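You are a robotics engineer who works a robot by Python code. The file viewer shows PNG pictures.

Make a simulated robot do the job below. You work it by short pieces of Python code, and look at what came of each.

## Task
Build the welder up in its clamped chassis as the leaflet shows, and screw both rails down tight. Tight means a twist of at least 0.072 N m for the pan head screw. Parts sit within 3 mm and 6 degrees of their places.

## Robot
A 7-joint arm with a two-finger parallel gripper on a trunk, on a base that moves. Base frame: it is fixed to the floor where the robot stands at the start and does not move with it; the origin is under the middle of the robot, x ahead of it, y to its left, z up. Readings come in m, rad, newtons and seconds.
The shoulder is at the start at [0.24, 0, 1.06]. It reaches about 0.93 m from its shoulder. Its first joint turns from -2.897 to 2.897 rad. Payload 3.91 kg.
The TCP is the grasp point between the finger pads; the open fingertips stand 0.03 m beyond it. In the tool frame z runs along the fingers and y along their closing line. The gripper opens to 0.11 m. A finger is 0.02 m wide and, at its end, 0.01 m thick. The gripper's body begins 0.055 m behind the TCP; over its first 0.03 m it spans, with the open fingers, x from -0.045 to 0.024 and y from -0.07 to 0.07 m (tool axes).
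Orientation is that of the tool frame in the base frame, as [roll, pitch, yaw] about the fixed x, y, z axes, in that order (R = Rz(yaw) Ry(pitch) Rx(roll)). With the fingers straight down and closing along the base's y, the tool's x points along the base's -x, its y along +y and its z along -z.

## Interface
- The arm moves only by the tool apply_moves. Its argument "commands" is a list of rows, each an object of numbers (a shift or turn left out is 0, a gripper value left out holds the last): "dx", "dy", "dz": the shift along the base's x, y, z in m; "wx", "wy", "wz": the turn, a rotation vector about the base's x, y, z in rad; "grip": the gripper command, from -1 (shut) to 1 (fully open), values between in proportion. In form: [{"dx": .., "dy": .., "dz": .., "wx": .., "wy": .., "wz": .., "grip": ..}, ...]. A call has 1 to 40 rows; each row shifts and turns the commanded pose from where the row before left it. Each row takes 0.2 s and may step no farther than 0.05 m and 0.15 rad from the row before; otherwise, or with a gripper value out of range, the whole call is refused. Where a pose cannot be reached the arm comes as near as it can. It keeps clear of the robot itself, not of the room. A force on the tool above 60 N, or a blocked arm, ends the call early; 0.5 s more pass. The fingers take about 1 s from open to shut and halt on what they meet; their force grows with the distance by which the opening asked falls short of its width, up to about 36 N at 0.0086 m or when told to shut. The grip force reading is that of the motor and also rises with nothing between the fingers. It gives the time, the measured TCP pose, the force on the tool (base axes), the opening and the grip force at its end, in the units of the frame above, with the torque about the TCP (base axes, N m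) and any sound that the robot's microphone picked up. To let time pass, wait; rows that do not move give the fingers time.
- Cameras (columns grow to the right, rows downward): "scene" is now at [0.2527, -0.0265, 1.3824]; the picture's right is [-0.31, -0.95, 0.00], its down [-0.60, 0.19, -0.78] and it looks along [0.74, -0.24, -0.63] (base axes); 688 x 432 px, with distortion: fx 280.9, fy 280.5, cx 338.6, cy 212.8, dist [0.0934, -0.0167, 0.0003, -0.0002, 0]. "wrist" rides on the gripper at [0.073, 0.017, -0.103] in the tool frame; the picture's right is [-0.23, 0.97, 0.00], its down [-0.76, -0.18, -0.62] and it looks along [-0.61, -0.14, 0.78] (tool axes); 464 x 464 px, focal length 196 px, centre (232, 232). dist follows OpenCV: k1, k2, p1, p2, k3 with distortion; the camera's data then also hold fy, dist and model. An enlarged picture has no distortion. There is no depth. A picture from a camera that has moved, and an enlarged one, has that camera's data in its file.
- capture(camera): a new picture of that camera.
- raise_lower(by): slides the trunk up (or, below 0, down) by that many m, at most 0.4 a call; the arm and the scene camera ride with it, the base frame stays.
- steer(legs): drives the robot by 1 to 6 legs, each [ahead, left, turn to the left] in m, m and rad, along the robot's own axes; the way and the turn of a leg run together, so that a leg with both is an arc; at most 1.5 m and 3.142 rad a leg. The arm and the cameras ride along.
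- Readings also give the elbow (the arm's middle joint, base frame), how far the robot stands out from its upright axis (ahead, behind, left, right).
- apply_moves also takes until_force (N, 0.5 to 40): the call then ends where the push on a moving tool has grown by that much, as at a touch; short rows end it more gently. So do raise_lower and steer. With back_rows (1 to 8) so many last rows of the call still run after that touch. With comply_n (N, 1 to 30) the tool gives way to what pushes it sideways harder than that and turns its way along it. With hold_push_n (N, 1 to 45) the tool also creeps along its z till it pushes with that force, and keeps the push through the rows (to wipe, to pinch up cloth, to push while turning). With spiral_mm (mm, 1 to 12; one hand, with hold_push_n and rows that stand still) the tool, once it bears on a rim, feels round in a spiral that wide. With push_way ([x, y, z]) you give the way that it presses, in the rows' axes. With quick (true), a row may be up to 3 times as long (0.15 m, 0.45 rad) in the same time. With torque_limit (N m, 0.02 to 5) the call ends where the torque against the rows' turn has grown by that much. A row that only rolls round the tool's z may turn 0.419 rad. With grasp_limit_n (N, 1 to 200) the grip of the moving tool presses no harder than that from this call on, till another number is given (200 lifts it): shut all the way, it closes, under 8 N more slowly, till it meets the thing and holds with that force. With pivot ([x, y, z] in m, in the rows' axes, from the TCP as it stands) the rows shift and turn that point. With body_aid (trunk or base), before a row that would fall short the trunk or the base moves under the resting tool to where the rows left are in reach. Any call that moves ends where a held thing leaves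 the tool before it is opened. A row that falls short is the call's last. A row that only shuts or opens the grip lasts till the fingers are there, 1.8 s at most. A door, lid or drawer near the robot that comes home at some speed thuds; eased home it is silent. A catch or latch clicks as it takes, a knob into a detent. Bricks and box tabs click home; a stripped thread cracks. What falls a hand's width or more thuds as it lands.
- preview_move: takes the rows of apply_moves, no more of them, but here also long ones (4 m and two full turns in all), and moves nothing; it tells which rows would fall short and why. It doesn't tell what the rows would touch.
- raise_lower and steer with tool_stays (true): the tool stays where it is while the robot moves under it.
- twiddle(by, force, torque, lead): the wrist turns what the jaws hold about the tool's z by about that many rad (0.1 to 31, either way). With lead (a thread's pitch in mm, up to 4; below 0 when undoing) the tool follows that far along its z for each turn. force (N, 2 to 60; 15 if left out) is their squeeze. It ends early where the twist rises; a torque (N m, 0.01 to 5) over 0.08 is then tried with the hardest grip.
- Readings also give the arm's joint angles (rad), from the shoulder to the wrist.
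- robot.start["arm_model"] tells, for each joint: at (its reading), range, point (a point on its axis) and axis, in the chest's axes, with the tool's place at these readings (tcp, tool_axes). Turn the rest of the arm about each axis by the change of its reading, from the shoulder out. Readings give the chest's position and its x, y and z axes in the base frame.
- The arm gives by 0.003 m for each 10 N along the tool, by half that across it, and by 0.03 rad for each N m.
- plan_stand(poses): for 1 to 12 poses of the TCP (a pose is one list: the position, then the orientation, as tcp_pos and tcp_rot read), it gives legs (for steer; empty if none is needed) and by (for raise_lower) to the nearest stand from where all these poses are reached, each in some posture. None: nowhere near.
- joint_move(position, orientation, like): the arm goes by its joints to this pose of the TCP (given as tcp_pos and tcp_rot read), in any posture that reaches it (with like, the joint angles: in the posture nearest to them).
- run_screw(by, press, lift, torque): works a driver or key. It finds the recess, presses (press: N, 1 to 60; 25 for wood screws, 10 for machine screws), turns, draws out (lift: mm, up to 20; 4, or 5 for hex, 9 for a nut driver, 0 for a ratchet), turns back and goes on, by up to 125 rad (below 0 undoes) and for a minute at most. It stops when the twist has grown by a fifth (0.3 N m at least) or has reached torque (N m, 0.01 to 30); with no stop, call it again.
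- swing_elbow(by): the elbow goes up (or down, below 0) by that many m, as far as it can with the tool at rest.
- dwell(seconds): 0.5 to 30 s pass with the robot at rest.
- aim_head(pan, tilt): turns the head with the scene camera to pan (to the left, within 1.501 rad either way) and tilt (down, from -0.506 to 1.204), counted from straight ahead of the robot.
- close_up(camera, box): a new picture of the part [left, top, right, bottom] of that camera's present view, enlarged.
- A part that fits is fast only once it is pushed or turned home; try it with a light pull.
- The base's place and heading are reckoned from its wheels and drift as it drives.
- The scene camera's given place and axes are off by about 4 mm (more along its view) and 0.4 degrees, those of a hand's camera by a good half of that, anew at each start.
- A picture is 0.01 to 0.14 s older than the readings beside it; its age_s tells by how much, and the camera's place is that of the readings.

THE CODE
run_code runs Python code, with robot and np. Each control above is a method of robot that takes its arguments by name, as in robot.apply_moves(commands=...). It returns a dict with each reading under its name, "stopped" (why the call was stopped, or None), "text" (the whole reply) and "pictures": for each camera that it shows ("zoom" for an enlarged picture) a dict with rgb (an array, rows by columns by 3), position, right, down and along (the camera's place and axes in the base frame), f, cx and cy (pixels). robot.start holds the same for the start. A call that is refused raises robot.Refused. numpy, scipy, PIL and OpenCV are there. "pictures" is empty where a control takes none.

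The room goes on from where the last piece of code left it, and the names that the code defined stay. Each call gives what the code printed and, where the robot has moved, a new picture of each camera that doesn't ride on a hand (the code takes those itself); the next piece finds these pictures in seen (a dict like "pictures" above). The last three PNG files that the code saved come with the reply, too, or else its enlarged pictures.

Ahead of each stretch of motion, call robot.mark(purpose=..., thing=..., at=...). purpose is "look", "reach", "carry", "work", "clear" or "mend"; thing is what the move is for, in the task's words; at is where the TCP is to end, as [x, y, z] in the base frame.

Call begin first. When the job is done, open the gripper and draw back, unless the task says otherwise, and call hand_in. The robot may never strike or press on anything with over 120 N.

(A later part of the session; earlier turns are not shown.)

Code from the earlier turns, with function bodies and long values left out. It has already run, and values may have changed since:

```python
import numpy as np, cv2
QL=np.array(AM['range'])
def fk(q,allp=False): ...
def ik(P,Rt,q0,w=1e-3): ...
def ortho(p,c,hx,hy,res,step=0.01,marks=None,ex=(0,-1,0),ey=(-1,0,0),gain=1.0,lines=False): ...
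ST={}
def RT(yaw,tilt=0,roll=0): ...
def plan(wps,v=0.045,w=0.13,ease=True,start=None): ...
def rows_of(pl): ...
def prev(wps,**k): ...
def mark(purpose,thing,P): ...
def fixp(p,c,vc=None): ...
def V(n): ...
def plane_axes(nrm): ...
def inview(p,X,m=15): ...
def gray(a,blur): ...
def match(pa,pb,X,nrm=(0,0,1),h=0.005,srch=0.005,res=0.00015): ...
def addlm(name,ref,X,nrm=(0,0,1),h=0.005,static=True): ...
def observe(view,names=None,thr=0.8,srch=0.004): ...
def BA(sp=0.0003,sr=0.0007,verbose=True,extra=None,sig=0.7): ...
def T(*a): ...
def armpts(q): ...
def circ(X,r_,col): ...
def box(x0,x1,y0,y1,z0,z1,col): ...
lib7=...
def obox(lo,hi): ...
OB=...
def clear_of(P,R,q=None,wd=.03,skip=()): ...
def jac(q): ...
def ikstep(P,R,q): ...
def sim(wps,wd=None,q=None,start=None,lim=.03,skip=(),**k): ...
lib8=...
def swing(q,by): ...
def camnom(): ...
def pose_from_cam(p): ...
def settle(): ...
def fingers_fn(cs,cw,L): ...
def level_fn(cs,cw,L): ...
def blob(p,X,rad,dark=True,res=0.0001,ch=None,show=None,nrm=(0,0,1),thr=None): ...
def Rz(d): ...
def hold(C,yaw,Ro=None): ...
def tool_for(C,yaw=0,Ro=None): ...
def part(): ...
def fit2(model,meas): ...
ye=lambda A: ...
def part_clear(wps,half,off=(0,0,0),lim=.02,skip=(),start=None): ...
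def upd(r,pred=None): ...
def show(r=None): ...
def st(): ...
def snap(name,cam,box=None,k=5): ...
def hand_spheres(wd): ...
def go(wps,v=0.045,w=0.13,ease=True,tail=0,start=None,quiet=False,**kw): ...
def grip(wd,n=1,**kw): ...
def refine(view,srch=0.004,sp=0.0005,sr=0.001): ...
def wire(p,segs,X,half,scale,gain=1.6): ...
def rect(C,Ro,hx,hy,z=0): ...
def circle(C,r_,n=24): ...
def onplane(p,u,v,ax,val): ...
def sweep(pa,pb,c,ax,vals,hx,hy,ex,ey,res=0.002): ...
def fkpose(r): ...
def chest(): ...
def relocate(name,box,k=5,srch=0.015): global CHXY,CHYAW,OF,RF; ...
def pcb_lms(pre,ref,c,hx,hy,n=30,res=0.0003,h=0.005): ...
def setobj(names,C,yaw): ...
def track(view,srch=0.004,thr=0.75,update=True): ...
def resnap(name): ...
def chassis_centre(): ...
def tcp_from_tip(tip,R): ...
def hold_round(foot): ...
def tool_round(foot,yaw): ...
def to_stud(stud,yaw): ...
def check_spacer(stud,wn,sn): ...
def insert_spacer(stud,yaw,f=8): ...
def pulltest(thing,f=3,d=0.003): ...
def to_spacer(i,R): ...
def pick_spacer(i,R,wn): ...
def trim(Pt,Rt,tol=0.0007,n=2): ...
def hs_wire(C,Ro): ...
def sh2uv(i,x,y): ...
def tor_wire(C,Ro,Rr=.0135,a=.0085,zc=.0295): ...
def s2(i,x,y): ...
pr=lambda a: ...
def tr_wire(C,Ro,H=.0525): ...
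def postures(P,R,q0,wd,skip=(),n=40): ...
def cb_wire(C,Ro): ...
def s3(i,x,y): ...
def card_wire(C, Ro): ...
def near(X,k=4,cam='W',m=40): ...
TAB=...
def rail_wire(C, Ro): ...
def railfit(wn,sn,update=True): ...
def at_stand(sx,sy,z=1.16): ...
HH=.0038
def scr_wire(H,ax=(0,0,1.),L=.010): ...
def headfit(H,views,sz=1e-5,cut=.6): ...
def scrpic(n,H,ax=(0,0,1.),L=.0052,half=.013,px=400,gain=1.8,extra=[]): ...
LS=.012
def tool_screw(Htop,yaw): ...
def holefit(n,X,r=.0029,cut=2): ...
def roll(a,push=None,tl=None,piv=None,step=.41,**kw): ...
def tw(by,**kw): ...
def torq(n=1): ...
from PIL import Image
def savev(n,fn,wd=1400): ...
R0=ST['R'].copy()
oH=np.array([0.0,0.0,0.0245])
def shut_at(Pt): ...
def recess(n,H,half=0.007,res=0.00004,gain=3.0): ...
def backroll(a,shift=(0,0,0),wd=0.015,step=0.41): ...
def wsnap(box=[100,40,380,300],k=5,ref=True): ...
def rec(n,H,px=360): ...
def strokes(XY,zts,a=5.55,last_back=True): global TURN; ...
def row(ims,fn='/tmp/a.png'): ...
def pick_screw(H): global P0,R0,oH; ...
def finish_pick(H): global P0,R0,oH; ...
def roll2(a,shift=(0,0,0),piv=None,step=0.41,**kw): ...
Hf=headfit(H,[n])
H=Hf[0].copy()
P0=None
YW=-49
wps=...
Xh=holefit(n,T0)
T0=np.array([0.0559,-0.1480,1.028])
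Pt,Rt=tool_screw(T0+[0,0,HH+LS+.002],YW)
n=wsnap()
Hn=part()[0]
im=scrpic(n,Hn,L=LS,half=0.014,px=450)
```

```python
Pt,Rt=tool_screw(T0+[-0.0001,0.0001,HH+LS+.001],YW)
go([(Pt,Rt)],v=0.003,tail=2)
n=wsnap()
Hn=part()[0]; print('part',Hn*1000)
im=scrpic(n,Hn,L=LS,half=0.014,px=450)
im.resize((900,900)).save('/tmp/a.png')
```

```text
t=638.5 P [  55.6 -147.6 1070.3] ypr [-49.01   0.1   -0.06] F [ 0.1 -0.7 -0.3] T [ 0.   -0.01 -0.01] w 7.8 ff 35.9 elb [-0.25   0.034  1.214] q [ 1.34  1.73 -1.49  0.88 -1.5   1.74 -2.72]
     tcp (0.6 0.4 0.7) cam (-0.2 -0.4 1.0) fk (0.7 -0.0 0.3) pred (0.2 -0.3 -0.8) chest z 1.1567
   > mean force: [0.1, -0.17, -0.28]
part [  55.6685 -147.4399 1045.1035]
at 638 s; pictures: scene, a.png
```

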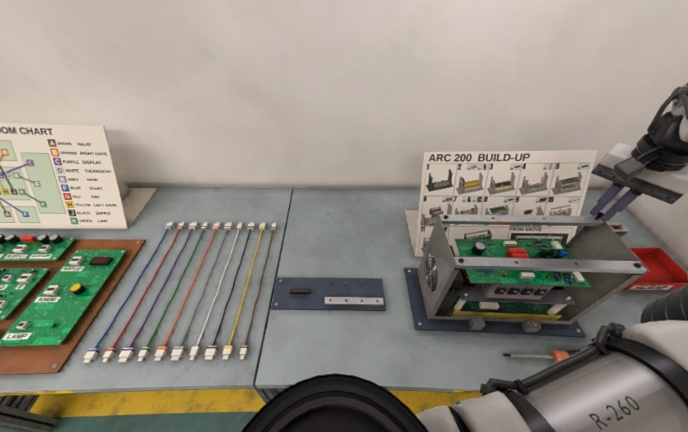

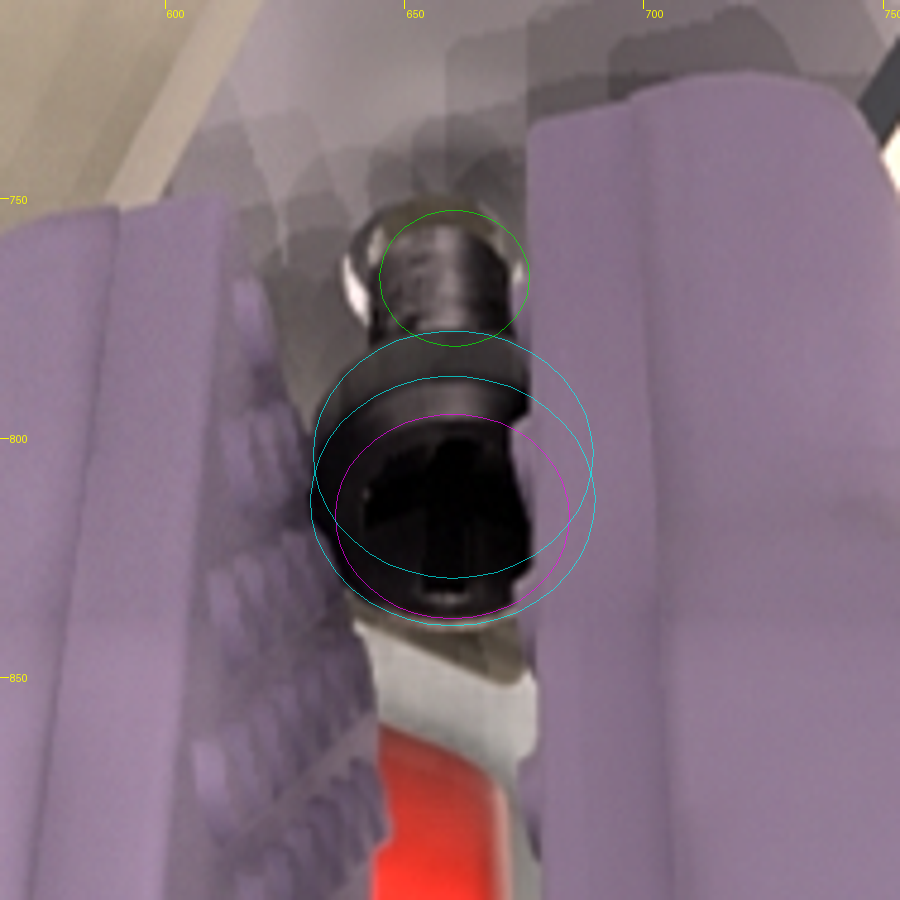

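```python
T0=np.array([0.0556,-0.1482,1.028])
Pt,Rt=tool_screw(T0+[0,0,HH+.0035],YW)
r=go([(Pt,Rt)],v=0.0018,until_force=3.5)
ST['cmd']=None
n=wsnap()
Hn=part()[0]; print('head',Hn*1000, oH)
scrpic(n,Hn,L=0.004,half=0.016).resize((900,900)).save('/tmp/a.png')
```

```text
t=640.2 P [  55.9 -148.9 1060. ] ypr [-48.92   0.35  -0.1 ] F [-1.   0.9  0.6] T [ 0.04  0.1  -0.05] w 7.8 ff 36.1 elb [-0.251  0.031  1.21 ] q [ 1.34  1.71 -1.49  0.88 -1.51  1.72 -2.72]
     tcp (1.0 -0.6 0.9) cam (0.3 0.1 -0.3) fk (0.1 -0.3 0.6) pred (-0.3 0.7 0.1) chest z 1.1566
head [  56.0405 -149.0156 1035.6123] [-0.      0.      0.0247]
at 640 s; pictures: scene, a.png
```

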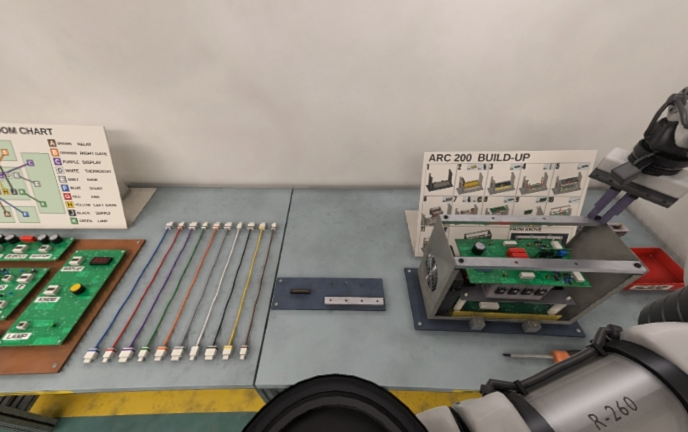

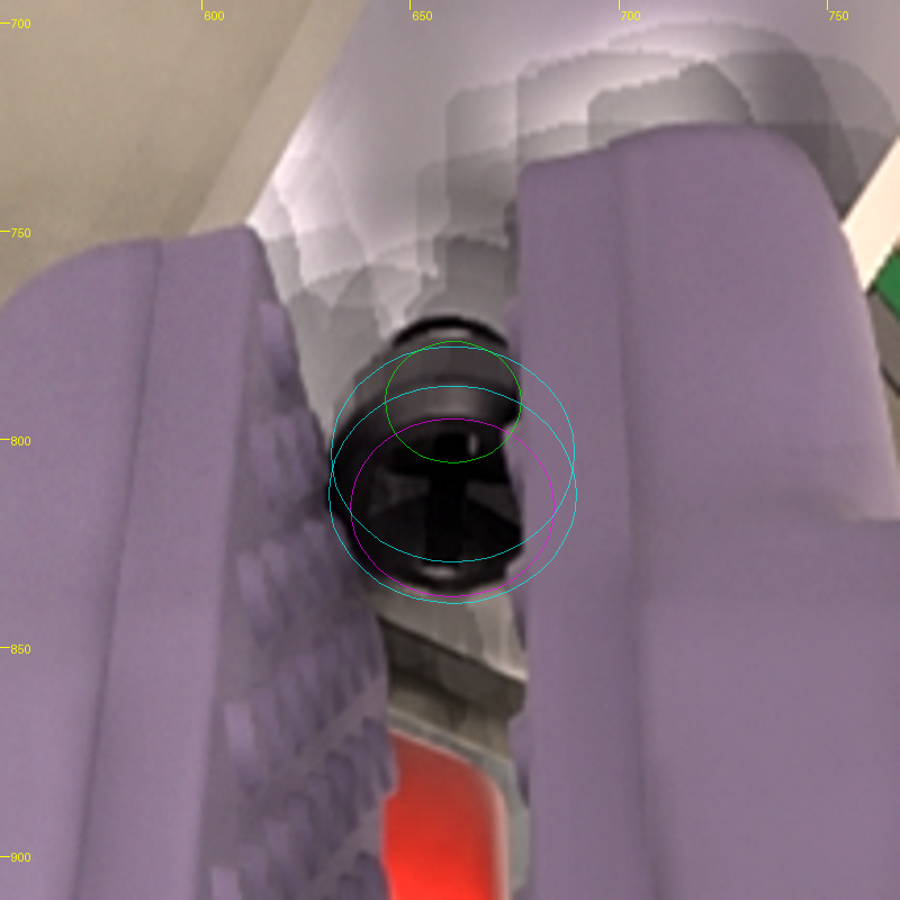

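```python
pv=ST['R']@np.array([0.0006,0,0]); pv[2]=0
mark('work','screw 4',ST['P']-[0,0,0.001])
z0=ST['P'][2]
r=roll2(5.45,piv=pv,hold_push_n=2,torque_limit=.15)
n=wsnap()
Hn=part()[0]; print('head',Hn*1000,'sank',(z0-ST['P'][2])*1000)
scrpic(n,Hn,L=0.004,half=0.016).resize((900,900)).save('/tmp/a.png')
```

```text
t=643.7 P [  55.8 -149.  1059.6] ypr [-1.15  0.23 -0.25] F [-3.6 -0.6  2.2] T [-0.02  0.06  0.  ] w 7.8 ff 35.6 elb [-0.252  0.036  1.23 ] q [ 1.34  1.78 -1.65  0.88 -1.35  1.65  2.71]
     tcp (0.0 0.0 0.0) cam (0.5 1.2 0.1) fk (0.2 -0.3 0.2) pred - chest z 1.1567
head [  55.9527 -148.2652 1035.0709] sank 0.5414937096213102
at 644 s; pictures: scene, a.png
```

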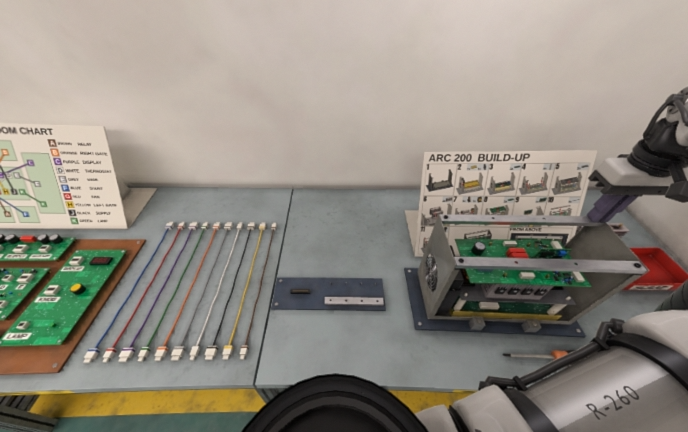

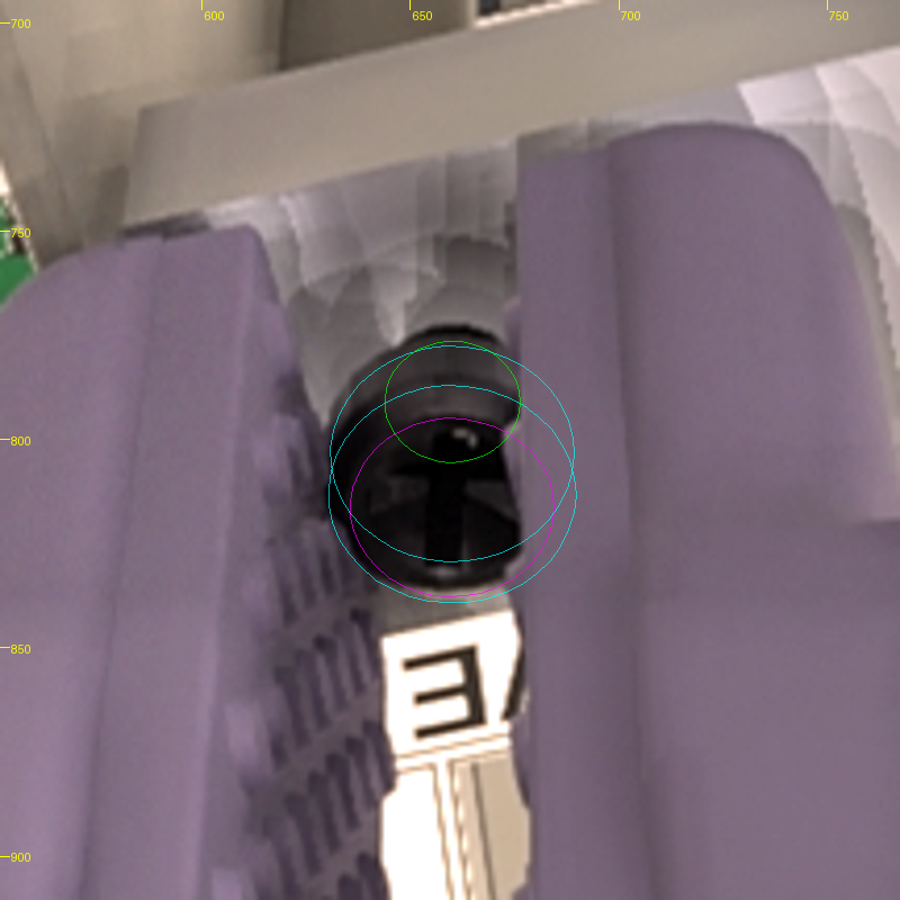

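```python
TURN=5.45
mark('work','screw 4',np.array([0.0556,-0.1485,1.060]))
backroll(5.45,shift=(-0.0004,0.0,0.0019))
n=wsnap(); Hg=headfit(np.array([0.0556,-0.1485,1.0355]),[n]); print(Hg[0]*1000,Hg[1],ST['P']*1000)
i0=rec(n,Hg[0])
row([scrpic(n,Hg[0],L=0.0037,half=0.012,px=350),scrpic('W111',np.array([-0.05408,-0.14813,1.0355]),L=0.0037,half=0.012,px=350)])
```

```text
t=648.0 P [  56.3 -148.  1060.6] ypr [-48.83   0.18   0.05] F [-1.3  0.3 -0.9] T [-0.02 -0.01 -0.03] w 14.8 ff 0.1 elb [-0.253  0.036  1.211] q [ 1.34  1.72 -1.52  0.88 -1.48  1.71 -2.72]
     tcp (0.7 0.0 0.4) cam (0.0 -0.2 -0.1) fk (0.3 0.4 0.5) pred - chest z 1.1566
[  55.4292 -148.3269 1035.4999] 0.04452033183395485 [  56.6328 -147.5822 1061.1412]
at 648 s; pictures: scene, a.png
```

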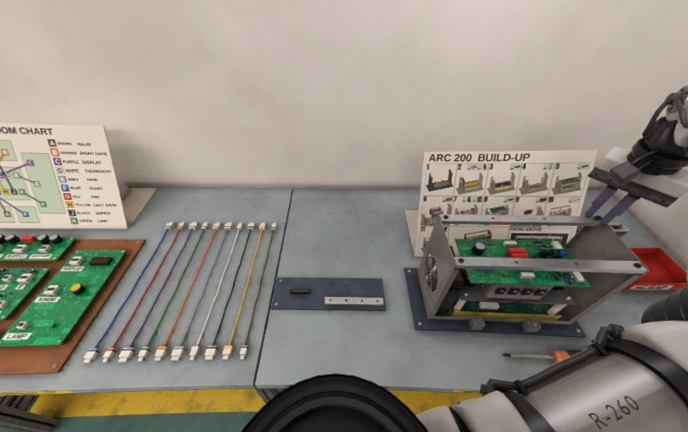

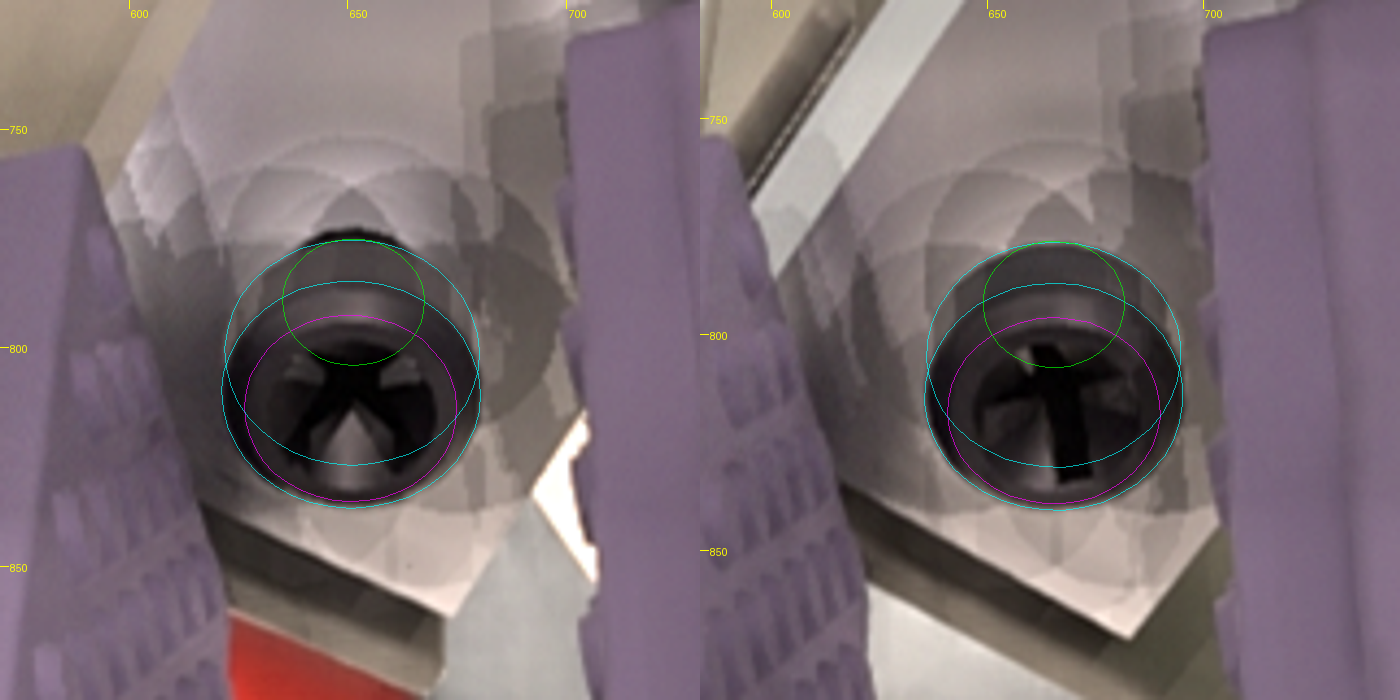

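```python
ims=strokes((0.0555,-0.1484),[1.0609,1.0606,1.0604],a=5.5)
row([i0]+ims)
```

```text
t=648.9 P [  55.9 -149.1 1061.7] ypr [-48.74   0.2   -0.11] F [1.5 1.7 0.4] T [ 0.02 -0.1   0.01] w 7.3 ff 36.0 elb [-0.254  0.033  1.211] q [ 1.34  1.72 -1.52  0.88 -1.48  1.71 -2.73]
     tcp (0.3 0.4 0.0) cam (-0.4 -0.1 0.3) fk (0.3 0.0 0.1) pred - chest z 1.1566
t=652.1 P [  55.5 -148.6 1061.3] ypr [-3.95 -0.44 -0.3 ] F [2.2 2.4 0.8] T [-0.01 -0.01  0.  ] w 7.0 ff 35.9 elb [-0.255  0.035  1.233] q [ 1.35  1.79 -1.66  0.88 -1.33  1.64  2.76]
     tcp (0.5 0.0 0.0) cam (0.0 0.4 0.1) fk (0.3 -1.0 0.0) pred - chest z 1.1562
t=655.8 P [  55.8 -150.1 1060.9] ypr [-48.58   0.24  -0.5 ] F [ 0.4 -0.3  0.3] T [-0.02  0.03 -0.01] w 15.4 ff 0.0 elb [-0.251  0.035  1.215] q [ 1.34  1.72 -1.52  0.87 -1.48  1.71 -2.74]
     tcp (0.0 -0.2 0.5) cam (-0.2 0.7 -0.6) fk (0.8 -0.4 0.2) pred - chest z 1.1563
W128 TURN 10.95 head [  55.5038 -148.1732 1034.9057] tool [  56.0357 -149.9592 1060.7441]
t=656.9 P [  54.8 -148.3 1060.5] ypr [-48.8   -0.14  -0.01] F [-1.8 -1.5  0.4] T [-0.02  0.04 -0.01] w 7.9 ff 36.2 elb [-0.257  0.031  1.215] q [ 1.35  1.73 -1.52  0.9  -1.48  1.71 -2.72]
     tcp (0.0 -0.9 0.0) cam (1.1 0.1 -0.3) fk (0.4 -0.4 1.2) pred - chest z 1.1563
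t=660.2 P [  54.9 -148.4 1060.3] ypr [-4.42 -0.43  0.39] F [ 3.5 -3.2  0. ] T [-0.04 -0.11  0.02] w 7.9 ff 36.4 elb [-0.259  0.037  1.232] q [ 1.36  1.78 -1.65  0.92 -1.36  1.63  2.79]
     tcp (0.0 0.0 0.3) cam (0.6 0.9 0.0) fk (0.4 -0.5 -0.1) pred - chest z 1.1580
t=664.5 P [  54.7 -148.  1060.6] ypr [-48.77  -0.26  -0.46] F [ 0.4 -0.2 -0.3] T [0.   0.02 0.02] w 14.6 ff 0.1 elb [-0.257  0.029  1.21 ] q [ 1.36  1.72 -1.51  0.91 -1.48  1.7  -2.72]
     tcp (0.9 0.0 0.0) cam (0.0 -0.5 0.3) fk (-0.4 -0.5 0.1) pred - chest z 1.1580
W129 TURN 16.45 head [  55.5431 -148.1359 1034.2054] tool [  54.6066 -147.876  1060.4623]
t=665.3 P [  56.3 -148.6 1061.4] ypr [-48.82  -0.26   0.21] F [ 0.4  0.1 -0.2] T [-0.03  0.01  0.  ] w 7.3 ff 36.2 elb [-0.255  0.035  1.212] q [ 1.35  1.72 -1.52  0.9  -1.49  1.7  -2.72]
     tcp (-0.9 0.0 -0.3) cam (0.0 0.7 0.0) fk (0.2 -0.5 0.2) pred - chest z 1.1580
t=668.6 P [  55.8 -148.3 1060.6] ypr [-4.13  0.07  0.39] F [ 0.8 -0.4 -0.6] T [ 0.03 -0.    0.01] w 7.3 ff 36.3 elb [-0.254  0.035  1.232] q [ 1.35  1.79 -1.66  0.9  -1.36  1.64  2.78]
     tcp (0.0 -0.3 0.4) cam (1.0 0.0 0.0) fk (0.1 -0.5 -0.1) pred - chest z 1.1584
t=672.5 P [  55.8 -149.3 1060.6] ypr [-48.93  -0.23   0.19] F [ 0.4  0.  -0.4] T [ 0.04  0.   -0.02] w 15.4 ff 0.0 elb [-0.254  0.034  1.212] q [ 1.35  1.72 -1.52  0.89 -1.49  1.7  -2.72]
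     tcp (-0.3 0.0 -0.6) cam (0.1 1.2 0.8) fk (0.1 -0.6 0.1) pred - chest z 1.1584
W130 TURN 21.95 head [  55.4493 -148.0386 1033.5051] tool [  55.9851 -149.1839 1060.2816]
at 672 s; pictures: scene, a.png
```

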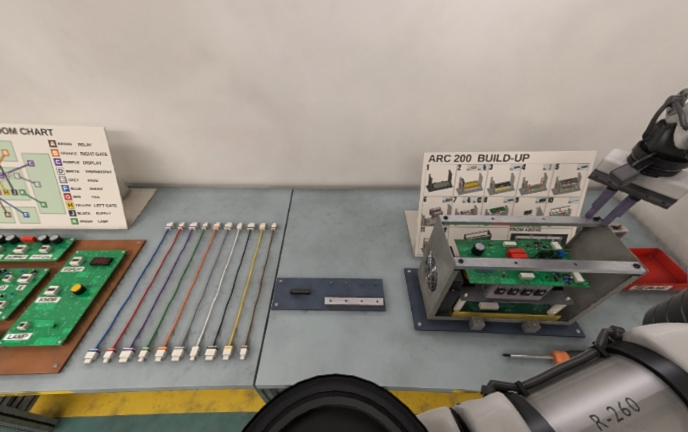

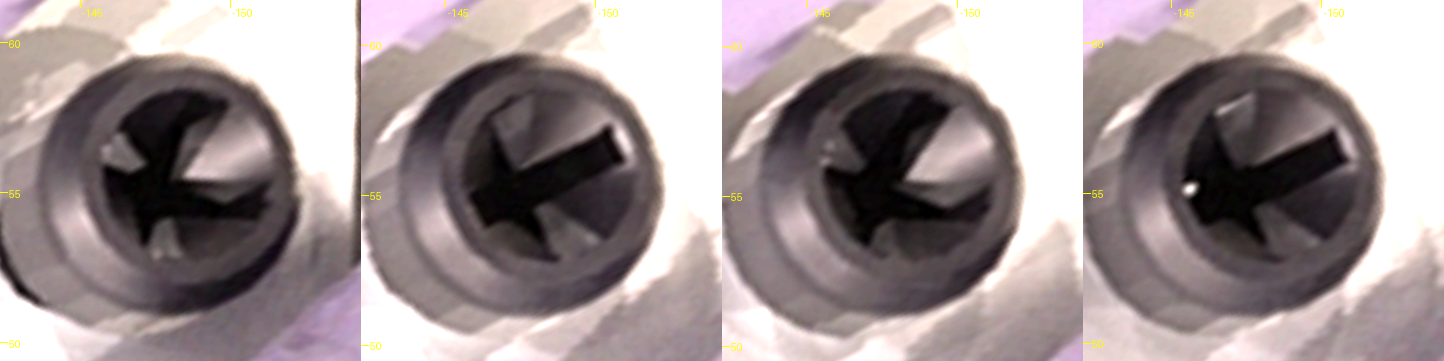

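```python
ims2=strokes((0.0555,-0.1483),[1.0601],a=5.5)
if len(ims2)==1:
    shut_at([0.0555,-0.1483,1.0599])
    n0=wsnap()
    if ST['P'][2]>1.0590:
        r=roll(5.5,tl=.10)
    n1=wsnap()
    Hs=np.array([0.0555,-0.1483,1.0322])
    row(ims2+[scrpic(n,Hs,L=0.0,half=0.008,px=250,gain=3) for n in (n0,n1)])
```

```text
t=673.7 P [  55.4 -148.  1060.1] ypr [-48.8    0.21  -0.07] F [ 0.3 -0.9 -0.7] T [-0.05  0.   -0.01] w 7.2 ff 35.9 elb [-0.254  0.034  1.215] q [ 1.35  1.72 -1.52  0.89 -1.48  1.71 -2.72]
     tcp (-0.2 0.0 -0.3) cam (0.2 0.3 0.0) fk (0.1 -0.8 1.7) pred - chest z 1.1584
t=677.0 P [  55.2 -148.  1059. ] ypr [-4.38 -0.17  0.15] F [ 0.5 -2.4  0.6] T [-0.06 -0.04  0.01] w 7.2 ff 36.3 elb [-0.257  0.034  1.235] q [ 1.35  1.79 -1.66  0.91 -1.34  1.63  2.78]
     tcp (-1.2 -0.9 0.6) cam (0.0 0.2 0.0) fk (0.3 -0.6 0.7) pred - chest z 1.1582
t=680.7 P [  55.2 -147.7 1060.5] ypr [-48.79  -0.1   -0.2 ] F [-0.4  0.4  0.8] T [-0.   -0.05  0.03] w 15.2 ff 0.0 elb [-0.255  0.029  1.216] q [ 1.35  1.72 -1.52  0.9  -1.48  1.7  -2.72]
     tcp (1.0 0.0 0.0) cam (-0.3 -0.6 -0.5) fk (0.2 -0.6 0.9) pred - chest z 1.1582
W131 TURN 27.45 head [  55.4203 -148.1142 1032.8048] tool [  55.3113 -147.795  1060.4702]
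t=681.6 P [  55.6 -147.8 1060.4] ypr [-48.9   -0.11  -0.19] F [-0.7 -0.5 -1. ] T [-0.02  0.06  0.05] w 7.5 ff 35.8 elb [-0.254  0.035  1.215] q [ 1.35  1.72 -1.52  0.9  -1.48  1.7  -2.72]
     tcp (0.7 0.0 0.0) cam (-0.6 -0.4 -0.5) fk (0.2 -0.4 1.1) pred - chest z 1.1583
t=685.2 P [  55.5 -148.9 1060. ] ypr [23.24  0.05  0.09] F [ 0.3 -1.  -0.2] T [-0.02  0.06 -0.02] w 7.5 ff 36.0 elb [-0.252  0.036  1.231] q [ 1.35  1.78 -1.65  0.89 -1.36  1.64  2.3 ]
     tcp (-1.5 -0.9 0.2) cam (0.2 1.0 0.0) fk (0.2 -0.5 0.4) pred - chest z 1.1578
   > stopped in row 14: the torque grew by the amount asked; the commanded pose is now the measured one
at 685 s; pictures: scene, a.png
```

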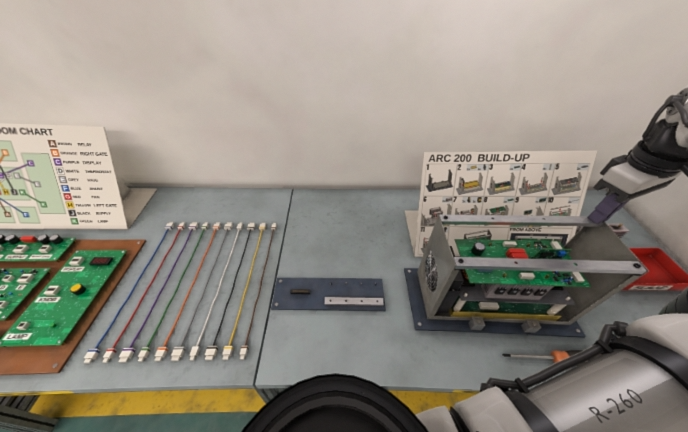

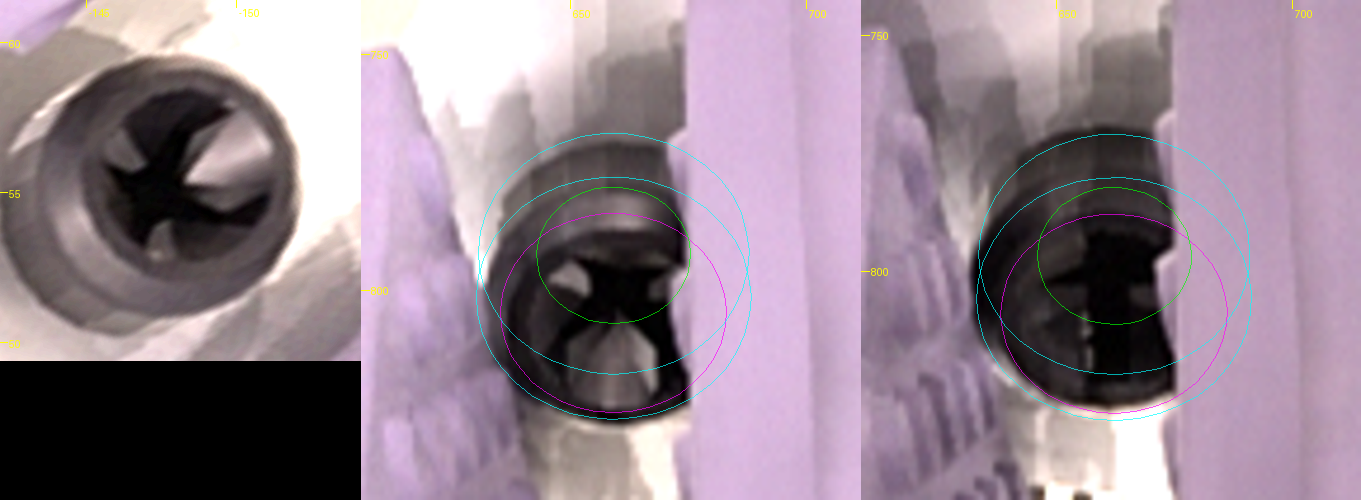

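```python
DC=np.array([-0.135,-0.085,0.795])
ns=near(DC,k=30,cam='S'); print(ns)
nw=near(DC,k=30,cam='W'); print(nw)
ims=[]
for n in ['S62','S66','S67','S68','S70','S76','W1','W40']:
    try:
        o=ortho(V(n),np.array([-0.135,-0.085,0.795]),0.125,0.03,0.00016,step=0.01)
        ims.append(o); print(n,o.size,V(n)['position'])
    except Exception as e: print(n,e)
def col(ims,fn='/tmp/a.png'):
    W=Image.new('RGB',(max(i.size[0] for i in ims),sum(i.size[1] for i in ims))); y=0
    for i in ims: W.paste(i,(0,y)); y+=i.size[1]
    W.save(fn)
col(ims[:4],'/tmp/a.png'); col(ims[4:],'/tmp/b.png')
```

```text
['S1', 'S13', 'S15', 'S2', 'S3', 'S66', 'S20', 'S45', 'S58', 'S39', 'S38', 'S76', 'S70', 'S34', 'S62']
['W26', 'W5', 'W14', 'W40', 'W35', 'W29', 'W32', 'W45', 'W57', 'W114', 'W111', 'W115', 'W110', 'W116', 'W112', 'W109', 'W58', 'W56', 'W113', 'W50', 'W55', 'W53', 'W108', 'W54', 'W118', 'W117', 'W107', 'W49', 'W60', 'W59']
S62 (1563, 376) [-0.4023  0.1309  1.4746]
S66 (1563, 376) [-0.3781 -0.0094  1.4747]
S67 (1563, 376) [-0.3779 -0.0094  1.4747]
S68 (1563, 376) [-0.3781 -0.0095  1.4747]
S70 (1563, 376) [-0.3599  0.3675  1.4747]
S76 (1563, 376) [-0.3603  0.3679  1.4748]
W1 (1563, 376) [-0.1093  0.0191  1.3459]
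W40 (1563, 376) [ 0.0184 -0.0236  1.0547]
at 685 s; pictures: a.png, b.png
```

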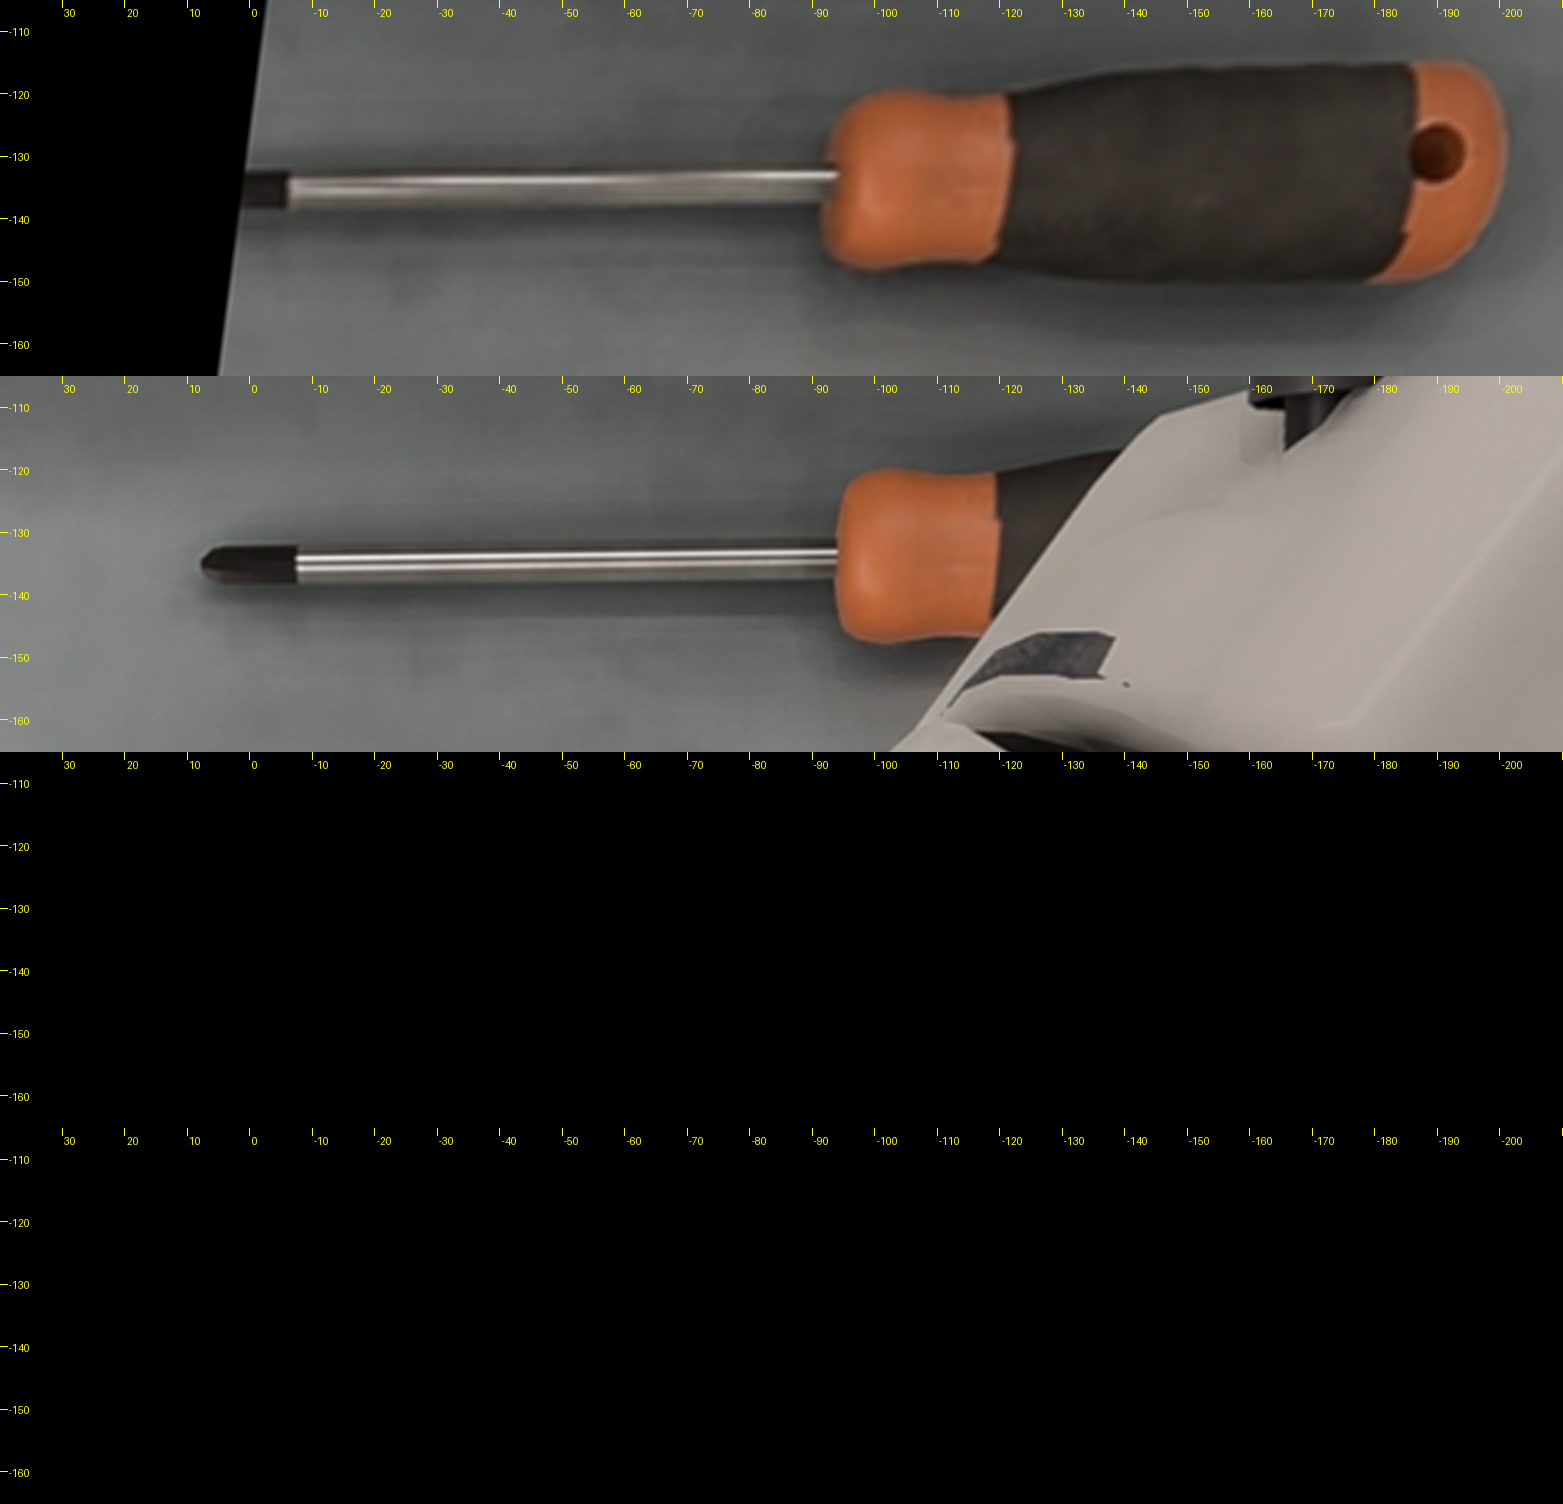

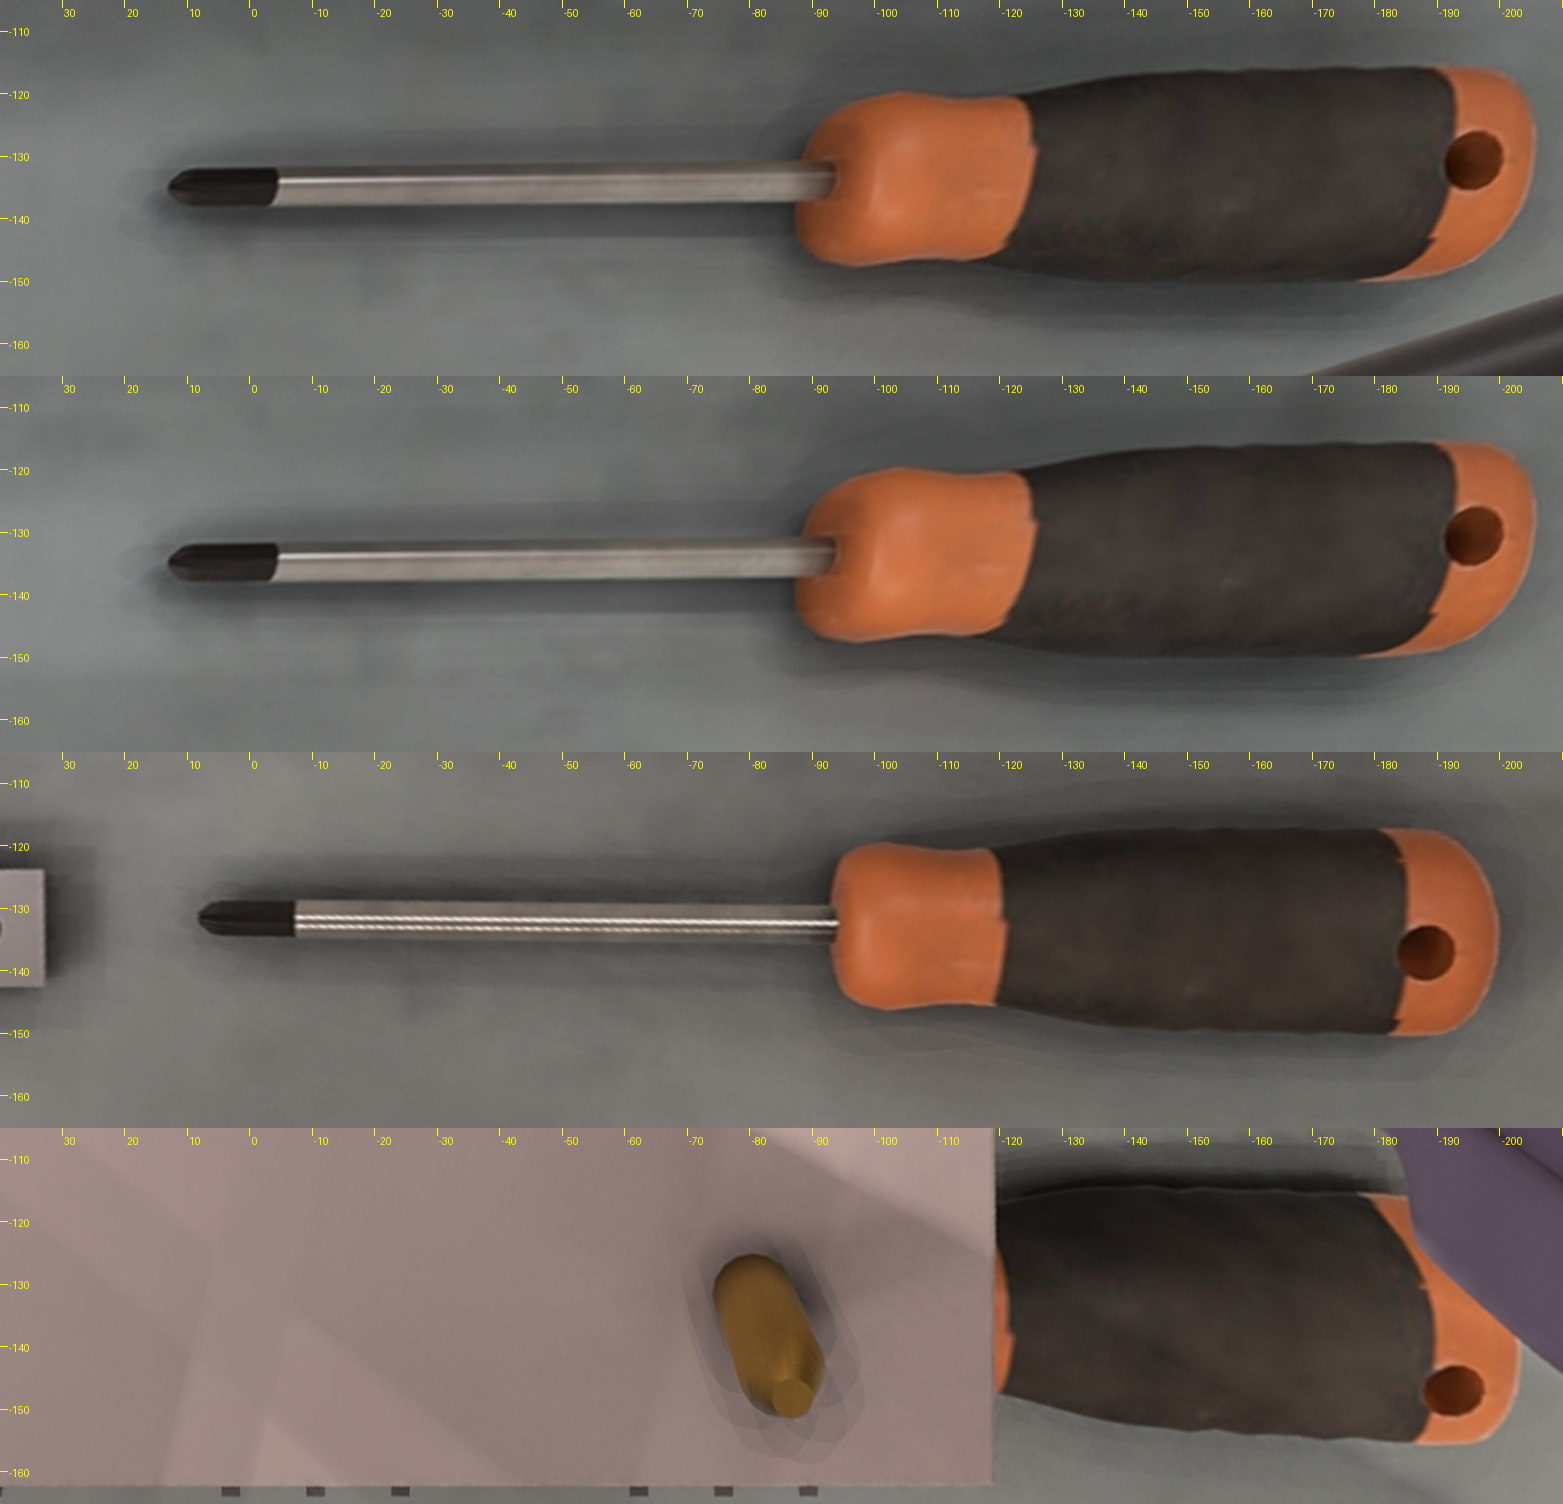

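```python
print(QL)
for k_,v_ in OB.items():
    if k_ in ('burnt','bench','wallRight','wallBack','leaflet','stand','holder','fin'): print(k_,v_)
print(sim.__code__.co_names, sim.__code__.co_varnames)
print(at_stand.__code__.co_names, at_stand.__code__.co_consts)
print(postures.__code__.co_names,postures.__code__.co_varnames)
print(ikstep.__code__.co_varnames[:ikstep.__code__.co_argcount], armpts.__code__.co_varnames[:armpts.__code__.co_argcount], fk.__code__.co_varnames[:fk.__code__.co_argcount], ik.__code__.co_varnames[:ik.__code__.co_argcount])
for l in [lib7,lib8]: print(l[:6000])
snap('S77','scene',[330,140,688,432],4)
o=ortho(V('S2'),np.array([0.05,-0.33,0.78]),0.25,0.3,0.0006,step=0.05); o.save('/tmp/a.png')
```

```text
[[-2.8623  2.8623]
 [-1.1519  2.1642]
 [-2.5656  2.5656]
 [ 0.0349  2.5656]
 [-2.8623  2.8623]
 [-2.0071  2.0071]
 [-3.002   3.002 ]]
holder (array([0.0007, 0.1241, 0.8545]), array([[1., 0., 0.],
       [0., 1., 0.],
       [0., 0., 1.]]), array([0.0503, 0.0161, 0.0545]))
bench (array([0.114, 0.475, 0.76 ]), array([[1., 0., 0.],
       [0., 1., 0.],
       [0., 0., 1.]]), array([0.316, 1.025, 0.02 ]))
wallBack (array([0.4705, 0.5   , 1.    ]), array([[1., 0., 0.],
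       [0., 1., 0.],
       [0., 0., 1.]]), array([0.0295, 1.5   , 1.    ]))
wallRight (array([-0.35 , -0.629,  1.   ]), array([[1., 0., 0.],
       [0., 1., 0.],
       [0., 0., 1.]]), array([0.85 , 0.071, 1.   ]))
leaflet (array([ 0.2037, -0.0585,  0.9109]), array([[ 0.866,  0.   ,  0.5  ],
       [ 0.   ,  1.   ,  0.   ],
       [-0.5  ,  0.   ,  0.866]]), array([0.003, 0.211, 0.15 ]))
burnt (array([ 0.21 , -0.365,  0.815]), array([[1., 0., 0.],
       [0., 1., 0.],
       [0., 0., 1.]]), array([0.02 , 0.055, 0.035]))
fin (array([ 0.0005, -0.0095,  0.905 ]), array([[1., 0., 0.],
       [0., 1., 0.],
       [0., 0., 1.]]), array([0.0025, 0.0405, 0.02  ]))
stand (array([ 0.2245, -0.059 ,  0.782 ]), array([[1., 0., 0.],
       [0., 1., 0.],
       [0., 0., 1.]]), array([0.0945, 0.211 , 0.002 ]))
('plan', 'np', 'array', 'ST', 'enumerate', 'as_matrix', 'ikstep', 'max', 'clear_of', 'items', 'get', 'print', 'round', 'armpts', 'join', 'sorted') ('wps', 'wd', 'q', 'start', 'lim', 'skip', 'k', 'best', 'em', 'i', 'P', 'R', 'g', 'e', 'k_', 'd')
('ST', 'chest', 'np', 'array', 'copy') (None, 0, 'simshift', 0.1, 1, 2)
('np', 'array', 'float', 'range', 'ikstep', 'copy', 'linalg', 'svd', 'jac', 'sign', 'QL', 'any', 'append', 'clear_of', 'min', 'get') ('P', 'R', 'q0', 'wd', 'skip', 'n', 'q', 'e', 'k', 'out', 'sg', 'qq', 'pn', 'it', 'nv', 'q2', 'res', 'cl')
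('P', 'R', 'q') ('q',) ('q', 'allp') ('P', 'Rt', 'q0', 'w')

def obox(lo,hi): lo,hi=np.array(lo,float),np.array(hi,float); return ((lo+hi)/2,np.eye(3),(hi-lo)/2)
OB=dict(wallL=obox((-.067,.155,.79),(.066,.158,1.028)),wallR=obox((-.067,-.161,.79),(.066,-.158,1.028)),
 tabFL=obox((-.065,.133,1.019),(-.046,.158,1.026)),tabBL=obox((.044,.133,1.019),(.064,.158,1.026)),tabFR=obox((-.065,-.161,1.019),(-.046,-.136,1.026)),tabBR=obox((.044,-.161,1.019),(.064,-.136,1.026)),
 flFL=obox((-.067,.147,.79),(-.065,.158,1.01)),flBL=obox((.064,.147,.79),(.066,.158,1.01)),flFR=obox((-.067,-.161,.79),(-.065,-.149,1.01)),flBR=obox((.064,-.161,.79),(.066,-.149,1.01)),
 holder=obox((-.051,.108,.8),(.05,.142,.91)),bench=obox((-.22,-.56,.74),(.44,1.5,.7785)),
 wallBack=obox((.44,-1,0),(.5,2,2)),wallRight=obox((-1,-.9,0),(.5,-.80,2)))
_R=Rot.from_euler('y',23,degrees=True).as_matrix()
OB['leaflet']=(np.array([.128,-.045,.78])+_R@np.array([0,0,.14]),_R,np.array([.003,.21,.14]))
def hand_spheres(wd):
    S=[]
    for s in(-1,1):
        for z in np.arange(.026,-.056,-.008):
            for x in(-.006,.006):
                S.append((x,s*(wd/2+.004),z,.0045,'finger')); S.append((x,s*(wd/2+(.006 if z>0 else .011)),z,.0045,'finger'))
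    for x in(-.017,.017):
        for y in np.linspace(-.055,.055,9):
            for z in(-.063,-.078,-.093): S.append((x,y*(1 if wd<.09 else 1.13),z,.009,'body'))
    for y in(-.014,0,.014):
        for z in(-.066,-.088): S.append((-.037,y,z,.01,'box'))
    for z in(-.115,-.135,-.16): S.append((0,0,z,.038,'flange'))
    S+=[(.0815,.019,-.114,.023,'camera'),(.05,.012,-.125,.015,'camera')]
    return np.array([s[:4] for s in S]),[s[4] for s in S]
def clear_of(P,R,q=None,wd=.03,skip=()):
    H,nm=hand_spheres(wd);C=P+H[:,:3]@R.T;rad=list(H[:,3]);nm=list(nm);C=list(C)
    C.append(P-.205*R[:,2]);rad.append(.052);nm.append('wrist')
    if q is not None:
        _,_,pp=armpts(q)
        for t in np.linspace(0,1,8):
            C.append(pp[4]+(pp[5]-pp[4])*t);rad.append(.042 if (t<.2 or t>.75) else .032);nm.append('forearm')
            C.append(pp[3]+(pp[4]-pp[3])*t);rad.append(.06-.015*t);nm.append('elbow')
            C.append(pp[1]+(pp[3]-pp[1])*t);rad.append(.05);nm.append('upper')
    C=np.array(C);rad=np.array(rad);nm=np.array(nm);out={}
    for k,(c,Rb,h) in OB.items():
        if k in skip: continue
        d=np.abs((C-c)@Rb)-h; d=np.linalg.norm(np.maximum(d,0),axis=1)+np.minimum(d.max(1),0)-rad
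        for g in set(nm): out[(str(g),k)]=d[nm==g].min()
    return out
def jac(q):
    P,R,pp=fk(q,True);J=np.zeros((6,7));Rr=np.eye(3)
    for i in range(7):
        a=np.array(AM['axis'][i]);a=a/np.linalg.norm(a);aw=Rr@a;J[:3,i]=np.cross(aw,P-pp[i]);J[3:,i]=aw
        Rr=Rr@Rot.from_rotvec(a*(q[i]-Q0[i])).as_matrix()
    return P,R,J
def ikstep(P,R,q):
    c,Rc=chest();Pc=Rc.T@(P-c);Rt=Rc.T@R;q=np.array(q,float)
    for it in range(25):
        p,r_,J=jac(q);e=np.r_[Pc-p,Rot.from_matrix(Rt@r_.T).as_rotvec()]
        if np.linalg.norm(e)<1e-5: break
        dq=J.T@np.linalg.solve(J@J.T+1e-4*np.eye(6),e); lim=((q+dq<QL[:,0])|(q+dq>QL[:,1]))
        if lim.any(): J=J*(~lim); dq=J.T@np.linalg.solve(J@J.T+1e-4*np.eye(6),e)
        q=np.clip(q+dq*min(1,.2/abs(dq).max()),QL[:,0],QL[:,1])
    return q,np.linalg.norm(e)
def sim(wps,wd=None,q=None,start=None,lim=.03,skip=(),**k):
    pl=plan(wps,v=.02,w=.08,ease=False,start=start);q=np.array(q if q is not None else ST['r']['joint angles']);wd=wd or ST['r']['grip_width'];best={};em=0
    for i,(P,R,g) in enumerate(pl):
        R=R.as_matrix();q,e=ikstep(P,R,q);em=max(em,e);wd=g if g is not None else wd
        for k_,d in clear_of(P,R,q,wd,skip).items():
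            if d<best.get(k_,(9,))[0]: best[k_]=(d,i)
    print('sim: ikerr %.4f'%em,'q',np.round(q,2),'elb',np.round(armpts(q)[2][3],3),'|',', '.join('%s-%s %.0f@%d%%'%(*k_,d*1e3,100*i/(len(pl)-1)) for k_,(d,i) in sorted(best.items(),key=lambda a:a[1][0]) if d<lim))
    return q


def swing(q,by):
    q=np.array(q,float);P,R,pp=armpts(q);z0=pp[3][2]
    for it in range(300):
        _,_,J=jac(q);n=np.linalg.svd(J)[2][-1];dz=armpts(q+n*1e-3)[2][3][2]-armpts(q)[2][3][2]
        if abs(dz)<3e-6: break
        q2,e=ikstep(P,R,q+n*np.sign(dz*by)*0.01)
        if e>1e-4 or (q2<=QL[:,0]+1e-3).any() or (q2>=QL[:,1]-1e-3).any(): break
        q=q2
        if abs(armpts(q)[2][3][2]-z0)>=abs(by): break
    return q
at 685 s; pictures: a.png
```

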